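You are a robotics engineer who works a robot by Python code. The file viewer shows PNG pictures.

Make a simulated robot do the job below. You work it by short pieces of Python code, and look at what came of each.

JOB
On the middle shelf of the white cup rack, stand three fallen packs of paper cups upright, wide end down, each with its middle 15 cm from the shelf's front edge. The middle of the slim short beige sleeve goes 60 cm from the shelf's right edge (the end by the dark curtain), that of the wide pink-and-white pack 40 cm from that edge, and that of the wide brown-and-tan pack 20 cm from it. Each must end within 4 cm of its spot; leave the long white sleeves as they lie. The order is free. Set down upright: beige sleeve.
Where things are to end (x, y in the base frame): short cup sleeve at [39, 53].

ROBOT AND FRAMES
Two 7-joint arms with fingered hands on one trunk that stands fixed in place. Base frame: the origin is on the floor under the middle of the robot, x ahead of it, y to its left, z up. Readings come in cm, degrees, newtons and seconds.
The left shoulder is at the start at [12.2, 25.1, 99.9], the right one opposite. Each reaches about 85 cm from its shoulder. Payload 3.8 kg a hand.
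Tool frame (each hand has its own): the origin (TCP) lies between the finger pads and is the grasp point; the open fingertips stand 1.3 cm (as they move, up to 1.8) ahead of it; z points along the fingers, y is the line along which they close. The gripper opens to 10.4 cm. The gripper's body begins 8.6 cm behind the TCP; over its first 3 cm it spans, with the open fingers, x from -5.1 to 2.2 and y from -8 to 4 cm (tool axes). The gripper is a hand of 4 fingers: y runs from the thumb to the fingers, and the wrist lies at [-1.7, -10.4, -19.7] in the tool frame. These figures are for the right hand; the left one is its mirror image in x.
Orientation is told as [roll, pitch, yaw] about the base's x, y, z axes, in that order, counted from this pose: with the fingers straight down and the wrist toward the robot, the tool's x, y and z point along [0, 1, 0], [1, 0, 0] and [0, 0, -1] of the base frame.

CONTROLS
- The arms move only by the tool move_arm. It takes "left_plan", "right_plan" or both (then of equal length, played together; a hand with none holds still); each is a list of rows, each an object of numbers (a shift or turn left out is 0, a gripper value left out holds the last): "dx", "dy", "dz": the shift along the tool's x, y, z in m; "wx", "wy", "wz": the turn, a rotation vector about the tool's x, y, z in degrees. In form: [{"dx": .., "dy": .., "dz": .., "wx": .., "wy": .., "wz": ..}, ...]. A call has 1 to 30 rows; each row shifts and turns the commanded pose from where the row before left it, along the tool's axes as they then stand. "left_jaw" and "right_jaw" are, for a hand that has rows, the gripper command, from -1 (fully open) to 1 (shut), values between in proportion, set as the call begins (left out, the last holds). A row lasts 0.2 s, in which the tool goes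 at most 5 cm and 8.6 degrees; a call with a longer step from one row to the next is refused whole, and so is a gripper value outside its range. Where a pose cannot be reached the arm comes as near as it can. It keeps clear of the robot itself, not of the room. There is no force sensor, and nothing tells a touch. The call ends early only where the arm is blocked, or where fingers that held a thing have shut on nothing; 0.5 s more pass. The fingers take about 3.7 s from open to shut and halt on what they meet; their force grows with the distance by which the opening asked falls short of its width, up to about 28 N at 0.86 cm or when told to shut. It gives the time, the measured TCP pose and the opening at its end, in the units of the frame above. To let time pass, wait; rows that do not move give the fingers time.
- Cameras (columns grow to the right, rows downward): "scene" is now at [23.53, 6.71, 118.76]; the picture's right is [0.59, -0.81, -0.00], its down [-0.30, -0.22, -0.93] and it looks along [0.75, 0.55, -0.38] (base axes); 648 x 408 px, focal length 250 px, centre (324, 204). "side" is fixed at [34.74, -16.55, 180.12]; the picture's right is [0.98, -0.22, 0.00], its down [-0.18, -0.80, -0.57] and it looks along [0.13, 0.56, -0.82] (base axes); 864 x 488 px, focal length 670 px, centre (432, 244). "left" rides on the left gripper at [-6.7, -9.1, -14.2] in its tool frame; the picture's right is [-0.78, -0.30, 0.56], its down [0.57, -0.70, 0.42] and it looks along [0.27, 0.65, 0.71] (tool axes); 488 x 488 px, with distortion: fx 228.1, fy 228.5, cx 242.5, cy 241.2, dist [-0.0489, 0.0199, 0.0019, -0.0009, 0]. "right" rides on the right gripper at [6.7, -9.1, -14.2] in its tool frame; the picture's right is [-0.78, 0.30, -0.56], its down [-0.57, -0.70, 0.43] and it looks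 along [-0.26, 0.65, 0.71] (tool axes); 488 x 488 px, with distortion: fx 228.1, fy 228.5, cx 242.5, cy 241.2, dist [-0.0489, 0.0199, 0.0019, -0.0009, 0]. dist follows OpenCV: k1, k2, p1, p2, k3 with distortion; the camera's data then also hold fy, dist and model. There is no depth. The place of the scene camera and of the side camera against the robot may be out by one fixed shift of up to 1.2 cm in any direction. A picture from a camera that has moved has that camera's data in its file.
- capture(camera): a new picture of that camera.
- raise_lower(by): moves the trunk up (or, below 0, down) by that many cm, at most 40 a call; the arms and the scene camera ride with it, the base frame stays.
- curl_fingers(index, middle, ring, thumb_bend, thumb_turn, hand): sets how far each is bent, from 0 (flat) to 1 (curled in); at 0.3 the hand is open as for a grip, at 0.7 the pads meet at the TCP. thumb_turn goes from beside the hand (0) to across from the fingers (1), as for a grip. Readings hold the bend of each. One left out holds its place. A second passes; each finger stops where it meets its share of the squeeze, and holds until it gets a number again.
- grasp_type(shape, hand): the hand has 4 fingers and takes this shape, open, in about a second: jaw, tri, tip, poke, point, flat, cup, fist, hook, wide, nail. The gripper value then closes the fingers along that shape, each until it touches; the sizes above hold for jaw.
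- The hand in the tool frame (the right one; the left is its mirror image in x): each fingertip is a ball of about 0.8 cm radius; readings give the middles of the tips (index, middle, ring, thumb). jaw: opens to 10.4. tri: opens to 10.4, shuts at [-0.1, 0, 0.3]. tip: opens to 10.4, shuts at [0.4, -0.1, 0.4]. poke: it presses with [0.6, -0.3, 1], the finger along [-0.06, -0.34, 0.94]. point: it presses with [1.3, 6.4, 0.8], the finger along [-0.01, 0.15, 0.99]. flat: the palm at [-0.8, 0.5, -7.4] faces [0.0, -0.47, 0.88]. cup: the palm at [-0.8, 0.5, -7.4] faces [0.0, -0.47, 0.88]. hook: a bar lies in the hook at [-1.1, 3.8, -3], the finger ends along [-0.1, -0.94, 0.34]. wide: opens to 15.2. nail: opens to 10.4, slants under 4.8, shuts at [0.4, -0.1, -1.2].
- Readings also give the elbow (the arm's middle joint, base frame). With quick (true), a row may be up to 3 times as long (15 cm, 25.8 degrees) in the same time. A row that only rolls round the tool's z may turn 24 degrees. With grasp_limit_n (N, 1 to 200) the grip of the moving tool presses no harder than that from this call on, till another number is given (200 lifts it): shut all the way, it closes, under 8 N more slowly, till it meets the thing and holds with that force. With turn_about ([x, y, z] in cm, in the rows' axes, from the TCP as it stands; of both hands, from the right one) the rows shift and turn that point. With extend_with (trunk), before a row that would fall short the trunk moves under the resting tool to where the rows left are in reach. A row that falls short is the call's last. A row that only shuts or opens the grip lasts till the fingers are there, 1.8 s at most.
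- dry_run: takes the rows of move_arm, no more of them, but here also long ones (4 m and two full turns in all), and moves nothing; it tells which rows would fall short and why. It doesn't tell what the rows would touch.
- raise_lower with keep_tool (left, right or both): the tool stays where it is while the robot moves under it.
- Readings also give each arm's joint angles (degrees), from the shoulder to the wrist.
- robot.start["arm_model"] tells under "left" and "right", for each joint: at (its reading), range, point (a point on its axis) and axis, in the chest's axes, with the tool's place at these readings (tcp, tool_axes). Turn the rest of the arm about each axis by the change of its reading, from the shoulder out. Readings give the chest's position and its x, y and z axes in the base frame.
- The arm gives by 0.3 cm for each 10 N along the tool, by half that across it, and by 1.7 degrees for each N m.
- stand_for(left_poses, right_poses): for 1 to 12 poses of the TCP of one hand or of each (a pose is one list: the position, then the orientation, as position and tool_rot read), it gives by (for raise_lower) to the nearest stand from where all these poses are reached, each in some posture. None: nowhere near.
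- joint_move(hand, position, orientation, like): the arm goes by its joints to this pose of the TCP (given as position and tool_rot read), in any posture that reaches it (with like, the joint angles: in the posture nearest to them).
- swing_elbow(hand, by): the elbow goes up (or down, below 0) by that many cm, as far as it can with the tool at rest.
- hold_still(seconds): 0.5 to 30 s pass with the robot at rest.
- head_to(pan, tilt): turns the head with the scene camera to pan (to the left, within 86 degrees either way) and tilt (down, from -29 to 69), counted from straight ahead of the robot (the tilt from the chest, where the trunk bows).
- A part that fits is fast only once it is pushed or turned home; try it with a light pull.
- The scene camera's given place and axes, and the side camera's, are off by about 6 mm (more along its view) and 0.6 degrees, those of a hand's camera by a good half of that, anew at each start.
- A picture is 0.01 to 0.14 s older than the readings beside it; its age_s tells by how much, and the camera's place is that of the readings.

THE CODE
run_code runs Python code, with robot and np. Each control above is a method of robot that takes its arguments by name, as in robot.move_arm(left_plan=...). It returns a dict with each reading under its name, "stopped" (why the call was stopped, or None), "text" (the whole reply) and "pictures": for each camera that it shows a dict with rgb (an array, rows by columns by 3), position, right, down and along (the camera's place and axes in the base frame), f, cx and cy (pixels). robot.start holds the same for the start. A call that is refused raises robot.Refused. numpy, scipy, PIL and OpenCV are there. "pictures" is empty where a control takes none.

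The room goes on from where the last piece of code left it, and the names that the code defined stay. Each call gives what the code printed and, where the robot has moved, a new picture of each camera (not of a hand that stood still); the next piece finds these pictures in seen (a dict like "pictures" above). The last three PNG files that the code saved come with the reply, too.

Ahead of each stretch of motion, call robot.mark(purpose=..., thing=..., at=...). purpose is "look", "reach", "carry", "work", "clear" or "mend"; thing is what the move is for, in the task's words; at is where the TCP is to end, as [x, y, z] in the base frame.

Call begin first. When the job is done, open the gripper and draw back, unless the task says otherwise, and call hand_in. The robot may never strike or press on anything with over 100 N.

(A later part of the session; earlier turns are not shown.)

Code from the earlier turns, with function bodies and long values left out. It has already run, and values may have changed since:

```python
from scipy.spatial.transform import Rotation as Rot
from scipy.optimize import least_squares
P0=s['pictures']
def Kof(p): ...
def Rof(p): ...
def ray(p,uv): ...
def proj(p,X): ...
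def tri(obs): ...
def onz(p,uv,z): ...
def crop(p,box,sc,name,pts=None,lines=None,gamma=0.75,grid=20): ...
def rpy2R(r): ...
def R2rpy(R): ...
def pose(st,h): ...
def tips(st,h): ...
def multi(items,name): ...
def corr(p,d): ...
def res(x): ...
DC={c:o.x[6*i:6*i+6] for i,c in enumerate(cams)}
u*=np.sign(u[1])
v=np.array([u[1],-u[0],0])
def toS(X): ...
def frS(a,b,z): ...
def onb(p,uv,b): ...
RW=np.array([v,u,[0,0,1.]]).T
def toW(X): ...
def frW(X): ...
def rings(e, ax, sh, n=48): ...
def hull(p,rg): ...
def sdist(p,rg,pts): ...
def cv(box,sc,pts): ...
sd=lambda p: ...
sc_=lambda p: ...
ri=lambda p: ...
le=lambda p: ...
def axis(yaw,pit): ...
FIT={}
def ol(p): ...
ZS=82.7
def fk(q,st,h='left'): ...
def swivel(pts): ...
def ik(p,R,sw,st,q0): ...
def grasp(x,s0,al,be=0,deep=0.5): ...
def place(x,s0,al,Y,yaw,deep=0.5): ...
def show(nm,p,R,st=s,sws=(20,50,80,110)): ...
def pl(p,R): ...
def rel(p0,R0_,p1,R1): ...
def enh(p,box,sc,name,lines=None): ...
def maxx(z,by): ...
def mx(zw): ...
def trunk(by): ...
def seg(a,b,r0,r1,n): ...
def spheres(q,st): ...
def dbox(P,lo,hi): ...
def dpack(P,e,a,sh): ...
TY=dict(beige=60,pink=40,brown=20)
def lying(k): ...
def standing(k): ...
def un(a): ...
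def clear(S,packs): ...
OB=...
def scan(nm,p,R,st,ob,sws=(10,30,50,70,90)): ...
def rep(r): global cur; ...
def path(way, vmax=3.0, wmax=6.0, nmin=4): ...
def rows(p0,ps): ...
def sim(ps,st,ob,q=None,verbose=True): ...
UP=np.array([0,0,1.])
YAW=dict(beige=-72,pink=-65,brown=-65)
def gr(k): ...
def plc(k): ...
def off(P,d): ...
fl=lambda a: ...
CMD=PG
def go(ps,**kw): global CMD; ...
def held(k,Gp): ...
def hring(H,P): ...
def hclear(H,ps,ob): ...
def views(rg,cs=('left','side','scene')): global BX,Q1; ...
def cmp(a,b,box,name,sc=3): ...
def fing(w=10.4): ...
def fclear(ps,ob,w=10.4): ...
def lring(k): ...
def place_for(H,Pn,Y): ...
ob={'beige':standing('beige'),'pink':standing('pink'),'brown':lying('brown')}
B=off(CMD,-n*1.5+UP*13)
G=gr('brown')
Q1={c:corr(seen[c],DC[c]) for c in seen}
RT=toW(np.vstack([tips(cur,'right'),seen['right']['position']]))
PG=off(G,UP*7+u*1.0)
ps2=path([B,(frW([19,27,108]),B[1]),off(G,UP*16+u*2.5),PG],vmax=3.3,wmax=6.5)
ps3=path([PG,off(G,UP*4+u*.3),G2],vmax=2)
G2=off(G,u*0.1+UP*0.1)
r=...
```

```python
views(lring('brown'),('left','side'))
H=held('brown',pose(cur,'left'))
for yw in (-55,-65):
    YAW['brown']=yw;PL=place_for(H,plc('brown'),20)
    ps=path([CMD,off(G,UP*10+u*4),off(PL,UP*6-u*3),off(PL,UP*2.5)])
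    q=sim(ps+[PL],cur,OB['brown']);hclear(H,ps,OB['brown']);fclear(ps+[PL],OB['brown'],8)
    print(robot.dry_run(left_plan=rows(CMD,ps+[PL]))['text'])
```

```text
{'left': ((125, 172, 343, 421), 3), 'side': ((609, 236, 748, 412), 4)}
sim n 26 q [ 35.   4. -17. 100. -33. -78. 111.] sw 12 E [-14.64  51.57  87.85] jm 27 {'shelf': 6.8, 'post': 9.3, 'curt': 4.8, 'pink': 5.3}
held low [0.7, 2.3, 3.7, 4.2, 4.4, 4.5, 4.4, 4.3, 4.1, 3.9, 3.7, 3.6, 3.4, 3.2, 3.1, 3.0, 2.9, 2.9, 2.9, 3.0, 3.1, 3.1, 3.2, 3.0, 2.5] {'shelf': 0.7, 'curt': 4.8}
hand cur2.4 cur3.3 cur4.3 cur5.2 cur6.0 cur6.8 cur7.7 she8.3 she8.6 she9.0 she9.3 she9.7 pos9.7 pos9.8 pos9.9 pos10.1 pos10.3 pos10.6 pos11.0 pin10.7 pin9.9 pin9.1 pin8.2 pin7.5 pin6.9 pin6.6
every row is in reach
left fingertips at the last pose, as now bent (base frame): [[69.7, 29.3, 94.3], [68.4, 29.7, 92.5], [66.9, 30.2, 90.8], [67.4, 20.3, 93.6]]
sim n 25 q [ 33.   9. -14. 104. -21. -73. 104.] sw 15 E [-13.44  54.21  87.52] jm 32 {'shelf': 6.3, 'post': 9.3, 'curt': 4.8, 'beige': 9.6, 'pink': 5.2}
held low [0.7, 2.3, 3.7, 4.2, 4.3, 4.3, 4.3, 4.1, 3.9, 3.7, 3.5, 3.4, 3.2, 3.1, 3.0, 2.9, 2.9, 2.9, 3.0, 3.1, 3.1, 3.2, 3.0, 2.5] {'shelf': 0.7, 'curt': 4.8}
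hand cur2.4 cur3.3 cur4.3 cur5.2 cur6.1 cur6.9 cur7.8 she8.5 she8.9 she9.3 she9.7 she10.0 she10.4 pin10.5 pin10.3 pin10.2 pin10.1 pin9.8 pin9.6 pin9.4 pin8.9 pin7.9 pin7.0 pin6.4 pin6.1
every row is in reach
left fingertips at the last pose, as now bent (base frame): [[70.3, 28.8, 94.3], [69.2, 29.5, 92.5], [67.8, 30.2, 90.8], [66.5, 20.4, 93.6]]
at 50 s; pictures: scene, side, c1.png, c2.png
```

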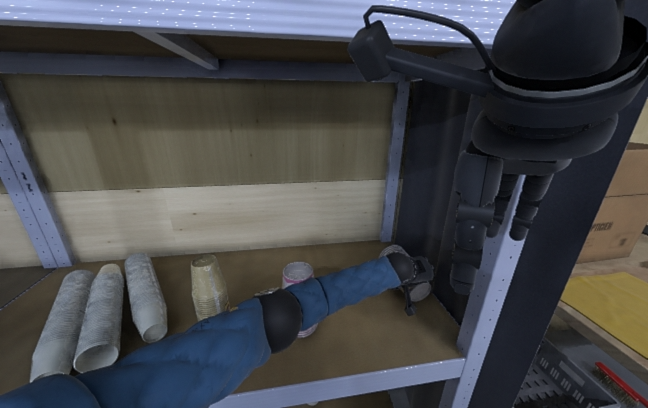

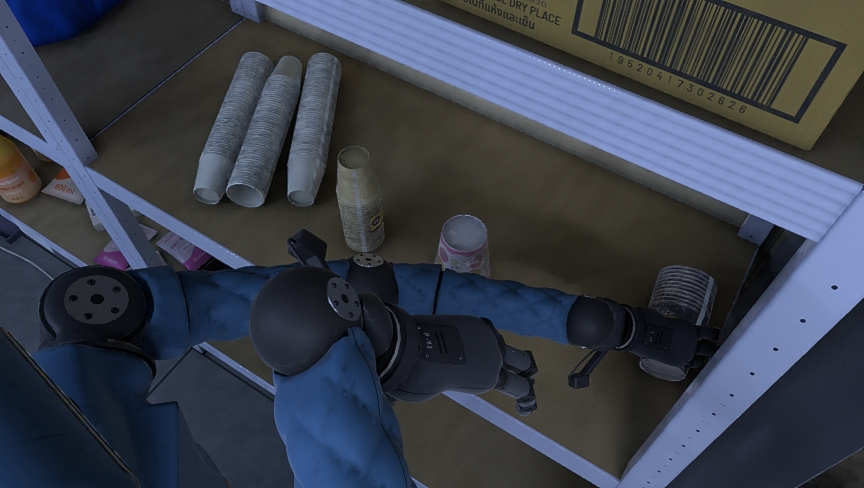

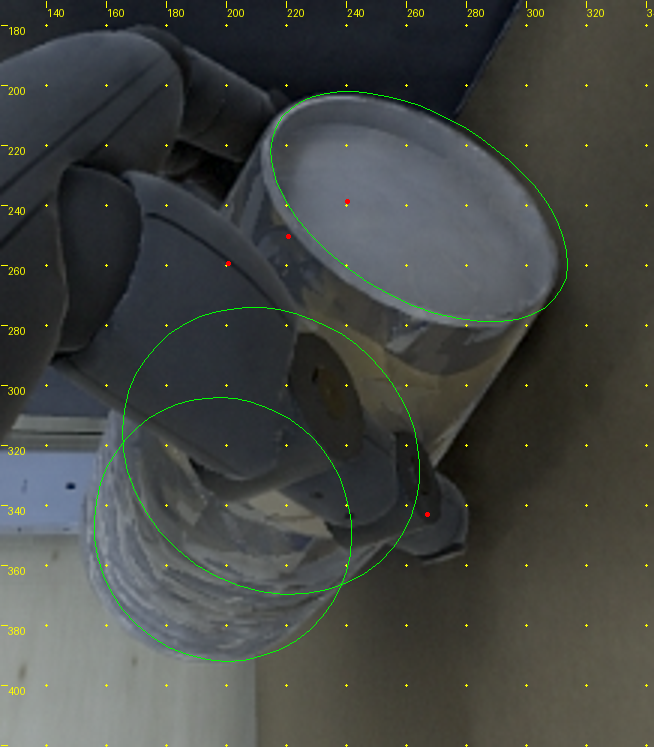

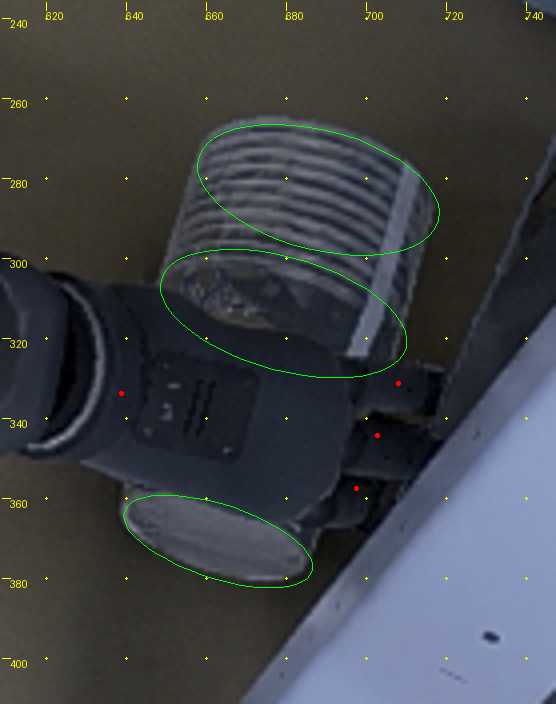

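```python
H=(H[0]+H[1]*0.2,H[1],H[2])
YAW['brown']=-60;PL=place_for(H,plc('brown'),20)
ps=path([CMD,off(G,UP*11+u*4),off(PL,UP*7.5-u*3),off(PL,UP*2.5)])
sim(ps,cur,OB['brown']);hclear(H,ps,OB['brown'])
before=seen['left']['rgb'].copy()
robot.mark(purpose='carry',thing='wide brown-and-tan pack',at=fl(PL[0]))
r=go(ps)
```

```text
sim n 25 q [ 37.   7. -16. 104. -26. -79. 106.] sw 14 E [-12.99  52.14  88.5 ] jm 30 {'shelf': 6.6, 'post': 9.2, 'curt': 4.8, 'beige': 9.8, 'pink': 5.4}
held low [0.7, 2.4, 4.0, 4.7, 5.0, 5.1, 5.1, 5.0, 4.9, 4.8, 4.6, 4.4, 4.2, 4.1, 4.0, 3.9, 3.8, 3.8, 3.7, 3.8, 3.8, 3.8, 3.6, 3.2, 2.5] {'shelf': 0.7, 'curt': 4.8}
t 55.9 stopped None | TCP W [15.05 19.75 96.37] rpy [-57.9, 0.4, 74.9] width 8.2 
 q [38.5, 12.6, -21.3, 104.9, -22.4, -82.8, 111.4] elbow W [-10.68  53.85  89.46] sw 22 chest [5.18, 0.09, 115.17] 
 bend [0.43, 0.42, 0.41, 0.37, 0.98] tips [[-0.96, 4.13, 0.67], [1.07, 4.45, 0.44], [3.25, 4.5, 0.05], [-0.05, -4.78, 0.41]]
 err [-0.    0.05 -0.08] 0.36
at 56 s; pictures: scene, left, side
```

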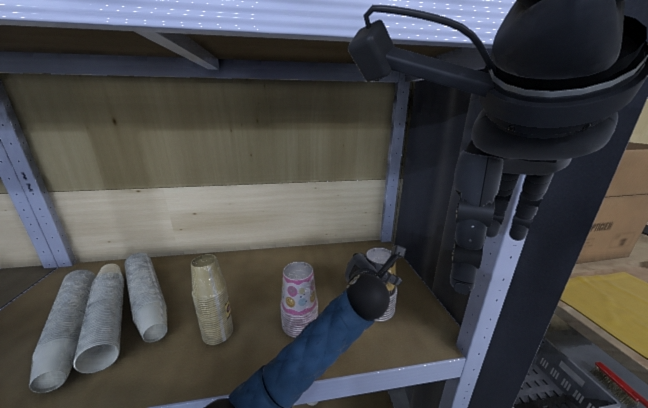

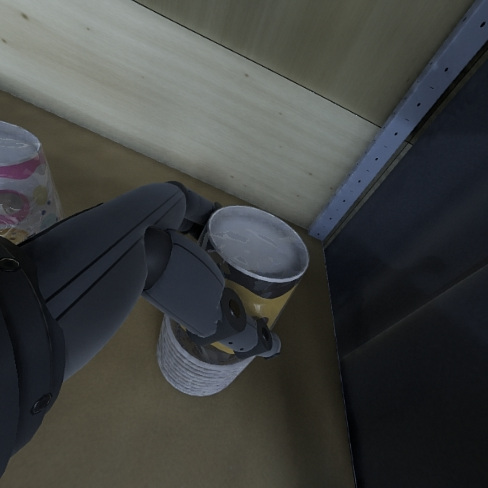

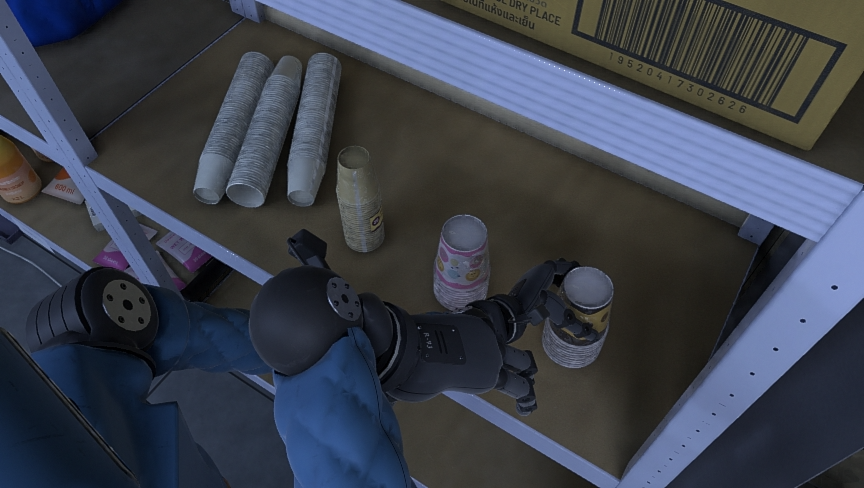

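```python
views(hring(H,pose(cur,'left')),('side','scene'))
cmp(before,seen['left']['rgb'],(120,160,360,410),'c3.png')
```

```text
{'side': ((510, 234, 647, 396), 5), 'scene': ((327, 216, 426, 349), 6)}
at 56 s; pictures: c1.png, c2.png, c3.png
```

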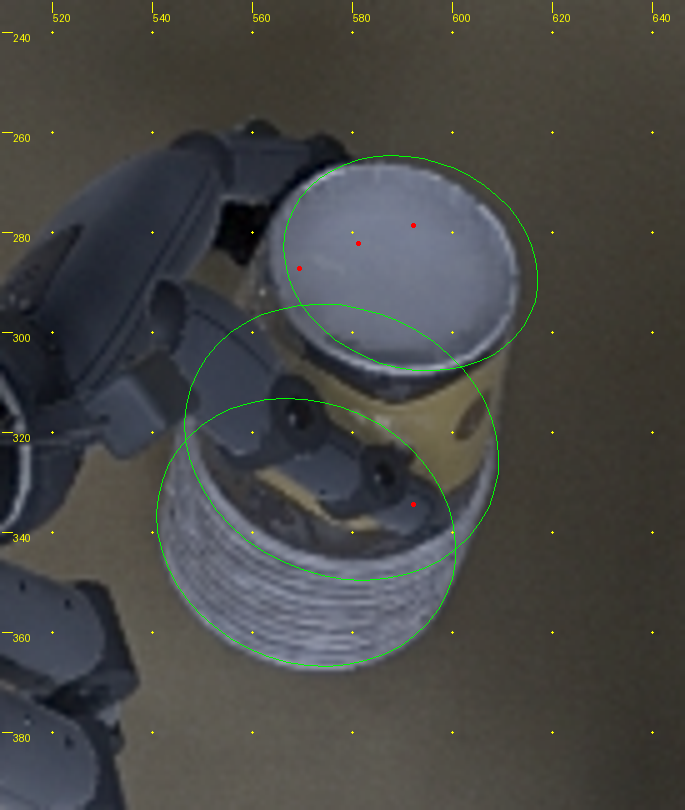

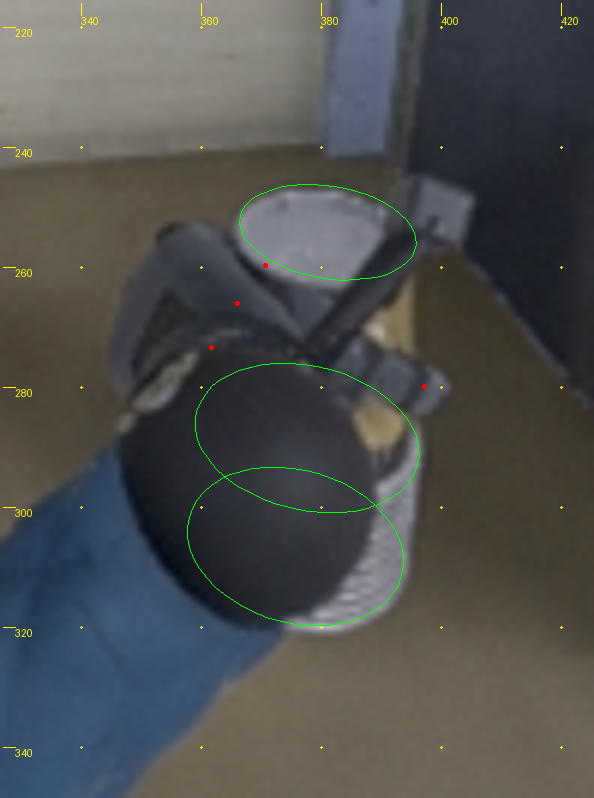

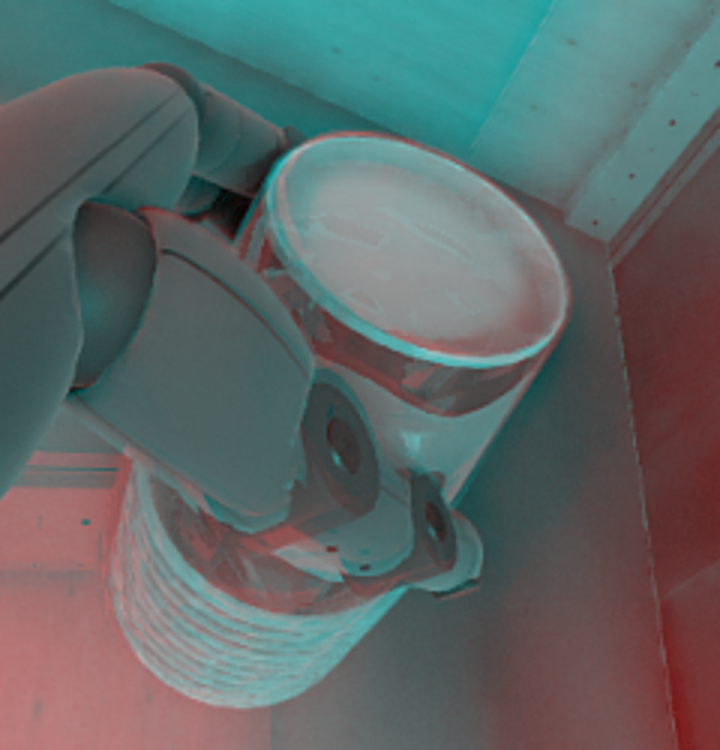

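```python
sil={'side':cv((510,234),5,[(268,235),(300,185),(375,161),(460,187),(510,235),(520,280),(499,450),(455,580),(410,645),(325,671),(225,637),(165,560),(160,500)]),
     'scene':cv((327,216),6,[(240,215),(305,190),(375,203),(419,460),(407,585),(375,622),(325,633)]),
     'left':cv((120,160),3,[(290,160),(365,137),(470,172),(545,240),(565,295),(335,665),(250,708),(170,680),(115,580)])}
x0=FIT['brown'];Pc=pose(cur,'left');e0=Pc[0]+Pc[1]@H[0]
def f(x): 
    rg=rings(x[:3],np.array([x[3],x[4],-1]),x0[5:9]);return np.concatenate([sdist(Q1[c],rg,p)*(0.5 if c=='left' else 1) for c,p in sil.items()])
o=least_squares(f,np.r_[e0,0.001,0.001]);print(toW(o.x[:3]),np.degrees(RW.T@np.r_[o.x[3:],0]),np.sqrt((o.fun**2).mean()))
H2=(Pc[1].T@(o.x[:3]-Pc[0]),Pc[1].T@un([o.x[3],o.x[4],-1]),x0[5:9]);PL2=place_for(H2,PL,20);print(toW(PL[0]),toW(PL2[0]),R2rpy(PL2[1]))
```

```text
[ 14.52  20.29 101.24] [ 0.82 -1.44  0.  ] 0.6284749777201339
[15.05 19.7  93.95] [15.46 19.58 93.91] [-56.24   0.4   75.13]
at 56 s; pictures: none, as the robot has not moved
```

```python
PL2=(PL[0]*0.5+PL2[0]*0.5,PL2[1])
mid=(Rot.from_matrix(PL[1])*Rot.from_rotvec(Rot.from_matrix(PL[1].T@PL2[1]).as_rotvec()*.5)).as_matrix()
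r=go([((PL[0]+PL2[0])/2+UP*1.7,mid)]+[off(PL2,UP*d) for d in (0.9,0.45,0.15,0.0)])
ob={k:standing(k) for k in FIT}
n=axis(YAW['brown'],0)
B=off(CMD,-v*10+UP*13+u*1)
ps1=path([CMD,off(CMD,-n*1.5+UP*8),off(CMD,-n*2+UP*13),B]);q=sim(ps1,cur,ob);fclear(ps1,ob)
S=spheres(q,cur);print((np.linalg.norm(S[:,None,:3]-RT[None],axis=2)-S[:,3:]).min())
print(robot.dry_run(left_plan=rows(CMD,ps1))['text'])
```

```text
t 57.3 stopped None | TCP W [15.21 19.58 94.05] rpy [-56.1, 0.3, 75.0] width 8.18 
 q [37.4, 12.4, -21.4, 102.4, -22.8, -81.1, 111.7] elbow W [-11.1   54.09  89.05] sw 22 chest [5.17, 0.03, 115.27] 
 bend [0.43, 0.42, 0.41, 0.37, 0.98] tips [[-0.96, 4.13, 0.67], [1.07, 4.45, 0.44], [3.25, 4.5, 0.05], [0.04, -4.79, 0.38]]
 err [-0.04 -0.06  0.12] 0.22
sim n 9 q [  48.    6.  -27.  120.  -27. -110.  102.] sw 22 E [-10.53  47.98  92.41] jm 5 {'shelf': 6.8, 'pink': 6.4, 'brown': 0.8}
hand bro0.8 bro1.2 bro1.5 bro1.8 bro2.4 bro3.6 bro4.5 bro5.1 bro5.5
1.8037219889412128
every row is in reach
left fingertips at the last pose, as now bent (base frame): [[62.4, 22.5, 107.4], [61.2, 23.2, 105.8], [59.8, 23.6, 104.1], [59.4, 14.1, 106.7]]
at 57 s; pictures: scene, left, side
```

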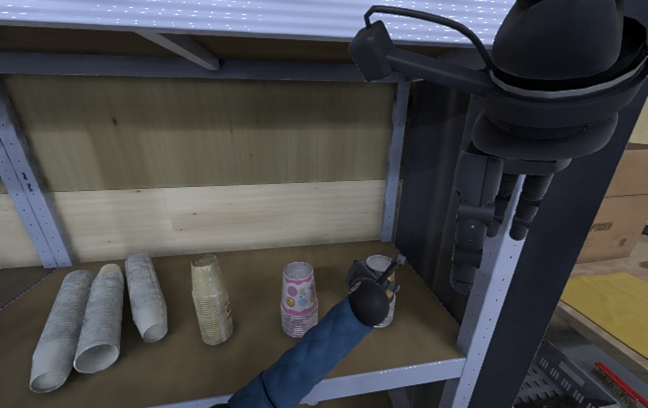

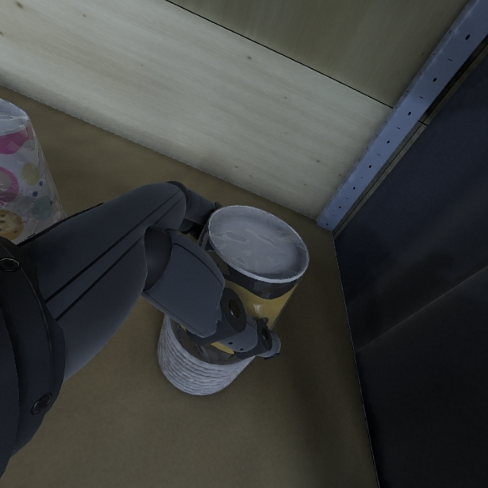

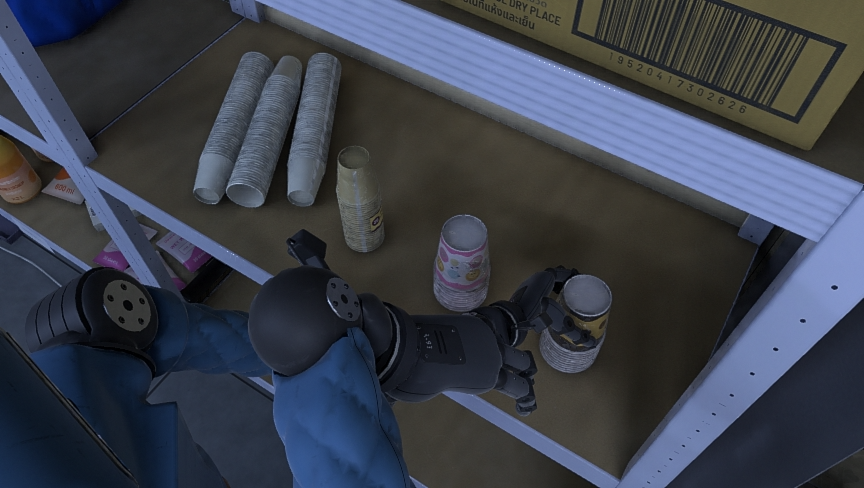

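```python
B=off(CMD,UP*20+u*4)
ps1=path([CMD,off(CMD,-n*1.5+UP*9),B]);q=sim(ps1,cur,ob);fclear(ps1,ob)
S=spheres(q,cur);dm=(np.linalg.norm(S[:,None,:3]-RT[None],axis=2)-S[:,3:]).min();print(dm)
t=robot.dry_run(left_plan=rows(CMD,ps1))['text'];print(t)
if dm>6 and t.startswith('every'):
    robot.mark(purpose='clear',thing='wide brown-and-tan pack',at=fl(B[0]))
    r=robot.move_arm(left_plan=[{}],left_jaw=-1);rep(r)
    if r['left_width']>9.9: r=go(ps1)
```

```text
sim n 9 q [  59.   13.  -15.  111.  -13. -106.   95.] sw 20 E [-4.75 48.62 97.9 ] jm 9 {'shelf': 6.7, 'pink': 6.4, 'brown': 0.8}
hand bro0.8 bro1.2 bro1.4 bro2.7 bro4.4 bro6.9 bro9.6 bro11.5 top10.8
10.032468999211105
every row is in reach
left fingertips at the last pose, as now bent (base frame): [[67.4, 31.7, 114.4], [66.1, 32.3, 112.8], [64.7, 32.8, 111.1], [64.4, 23.3, 113.7]]
t 59.1 stopped None | TCP W [15.35 19.55 93.88] rpy [-55.6, 0.6, 75.0] width 9.59 
 q [37.4, 12.3, -21.4, 102.4, -22.6, -81.2, 111.7] elbow W [-11.1   54.09  89.05] sw 22 chest [5.21, 0.05, 115.26] 
 bend [0.3, 0.3, 0.3, 0.36, 0.97] tips [[-1.2, 5.84, 0.34], [1.07, 6.06, 0.41], [3.53, 5.97, -0.03], [-0.05, -5.99, 0.11]]
at 60 s; pictures: scene, left, side
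```

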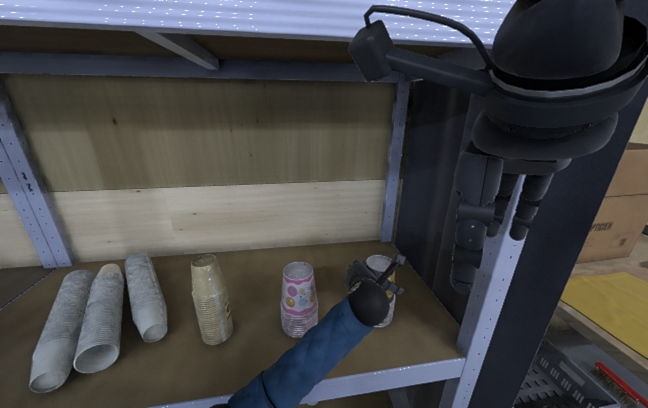

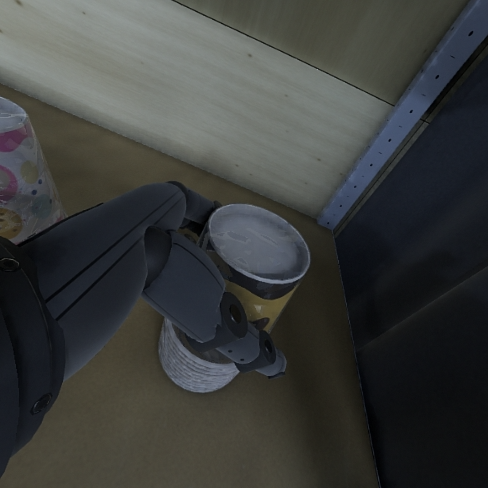

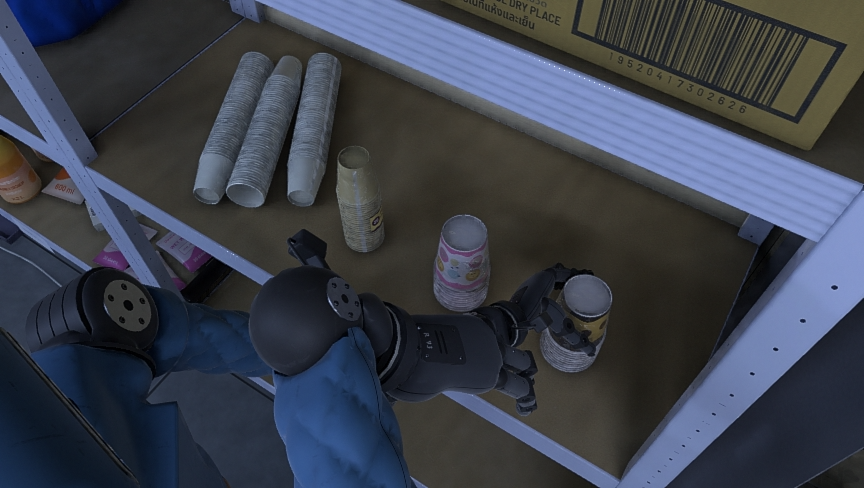

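```python
r=go(ps1)
```

```text
t 63.8 stopped None | TCP W [ 15.39  23.42 113.95] rpy [-55.6, 0.6, 75.0] width 9.59 
 q [59.6, 13.0, -15.3, 111.3, -13.2, -106.6, 94.8] elbow W [-4.85 48.43 98.13] sw 21 chest [5.13, 0.2, 115.45] 
 bend [0.3, 0.3, 0.3, 0.36, 0.97] tips [[-1.2, 5.84, 0.34], [1.07, 6.06, 0.41], [3.53, 5.97, -0.03], [-0.05, -5.99, 0.11]]
 err [ 0.14 -0.22  0.02] 0.68
at 64 s; pictures: scene, left, side
```

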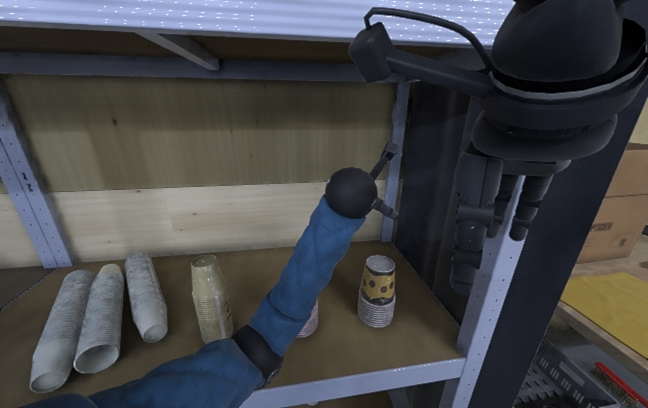

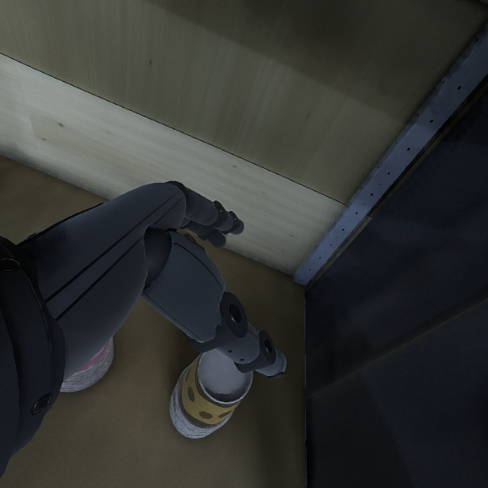

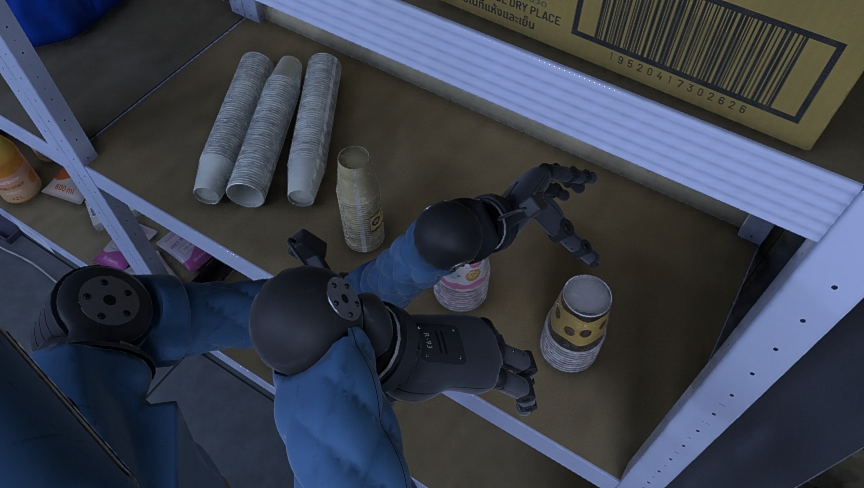

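```python
Q1={c:corr(seen[c],DC[c]) for c in seen}
rg=[r_ for k in FIT for r_ in rings(frW([15,TY[k],ZS+FIT[k][8]]),-UP,FIT[k][5:9])]
crop(Q1['side'],(310,120,640,400),4,'c1.png',lines=[proj(Q1['side'],a) for a in rg])
crop(Q1['scene'],(170,220,420,370),5,'c2.png',lines=[proj(Q1['scene'],a) for a in rg])
cmp(P0['side']['rgb'],seen['side']['rgb'],(170,30,370,230),'c3.png')
for k,a,b in [('beige',(353.5,157.5),(204.5,261)),('pink',(463.5,233),(298,271.5)),('brown',(587.5,296),(380,263))]:
    X,e=tri([(Q1['side'],a),(Q1['scene'],b)]);print(k,X,toW(X),toW(onz(Q1['side'],a,ZS+FIT[k][8])))
```

```text
beige [ 39.04  53.55 103.62] [ 14.85  60.15 103.62] [ 14.99  60.37 103.49]
pink [53.06 39.49 98.7 ] [14.78 40.29 98.7 ] [14.76 40.34 98.87]
brown [67.47 25.3  98.69] [14.89 20.07 98.69] [14.77 20.02 98.8 ]
at 64 s; pictures: c1.png, c2.png, c3.png
```

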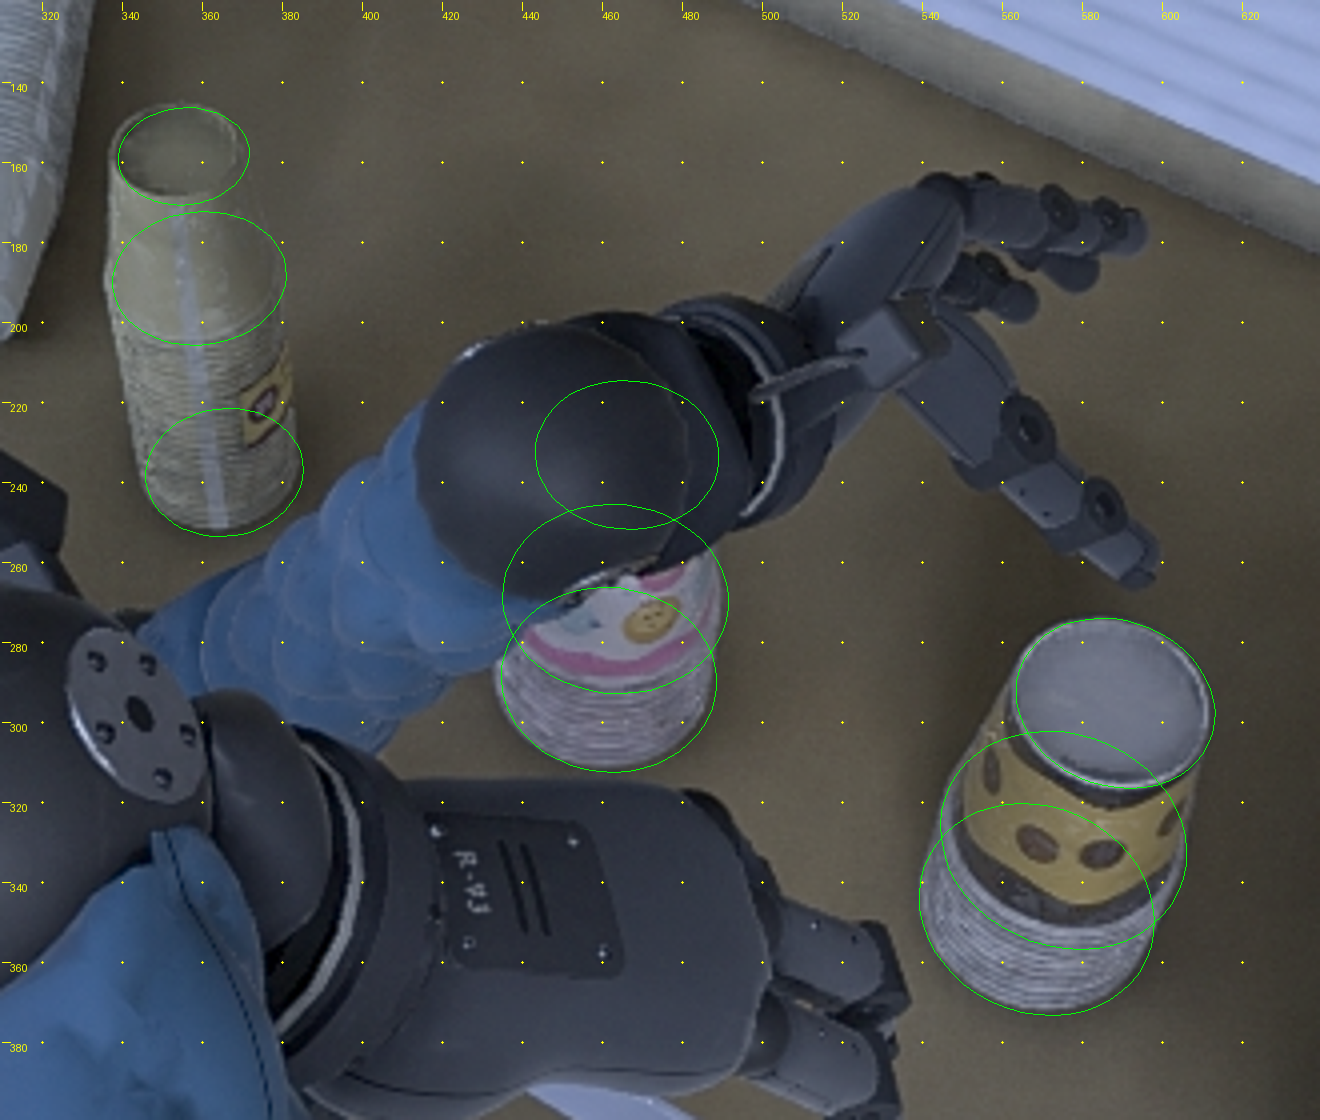

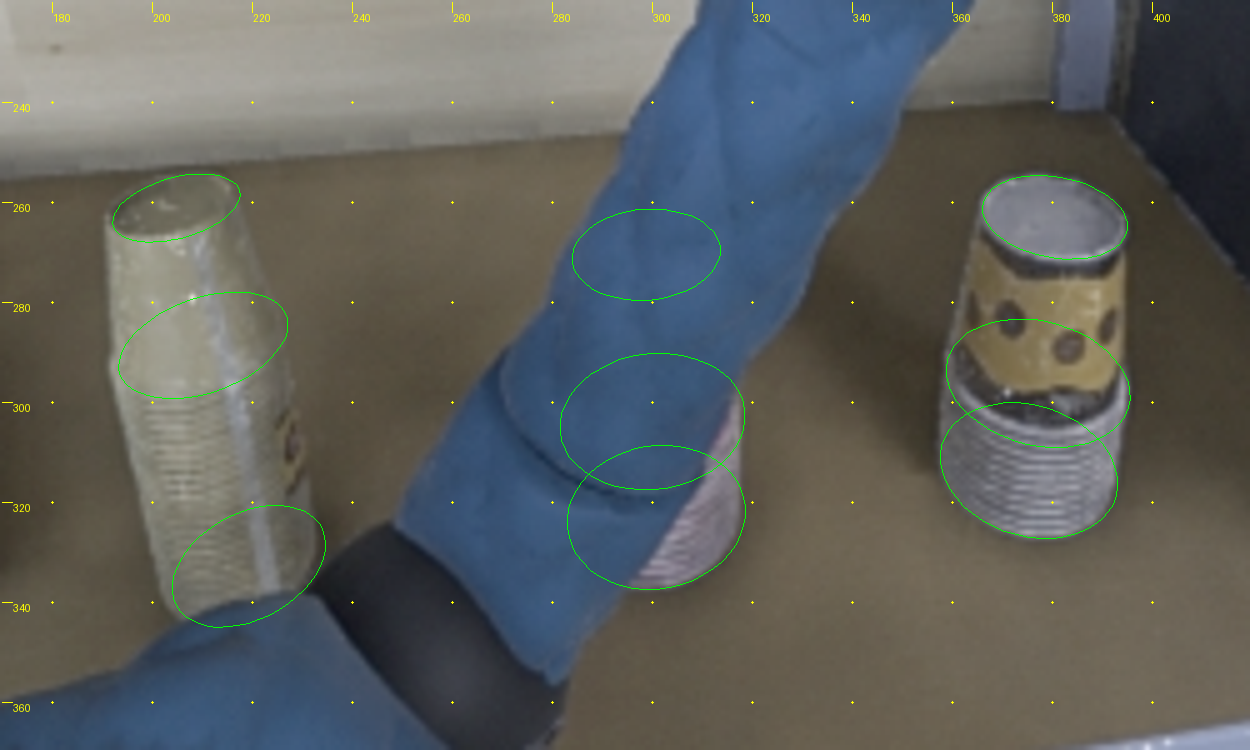

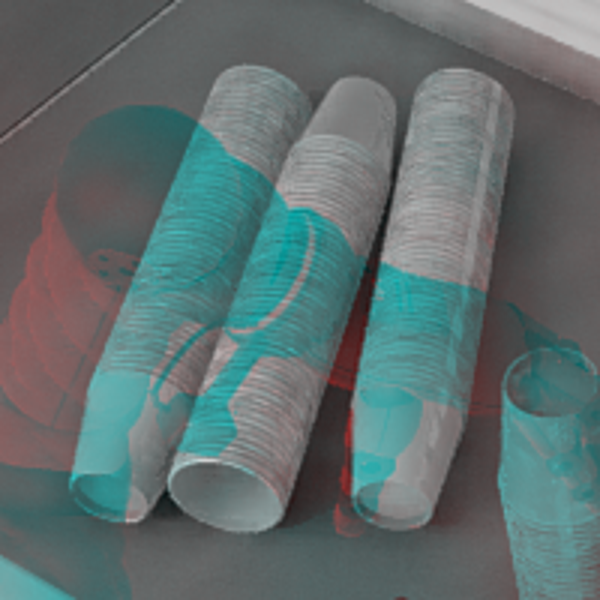

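Request:
hand_in()

```text
Handed in.
```

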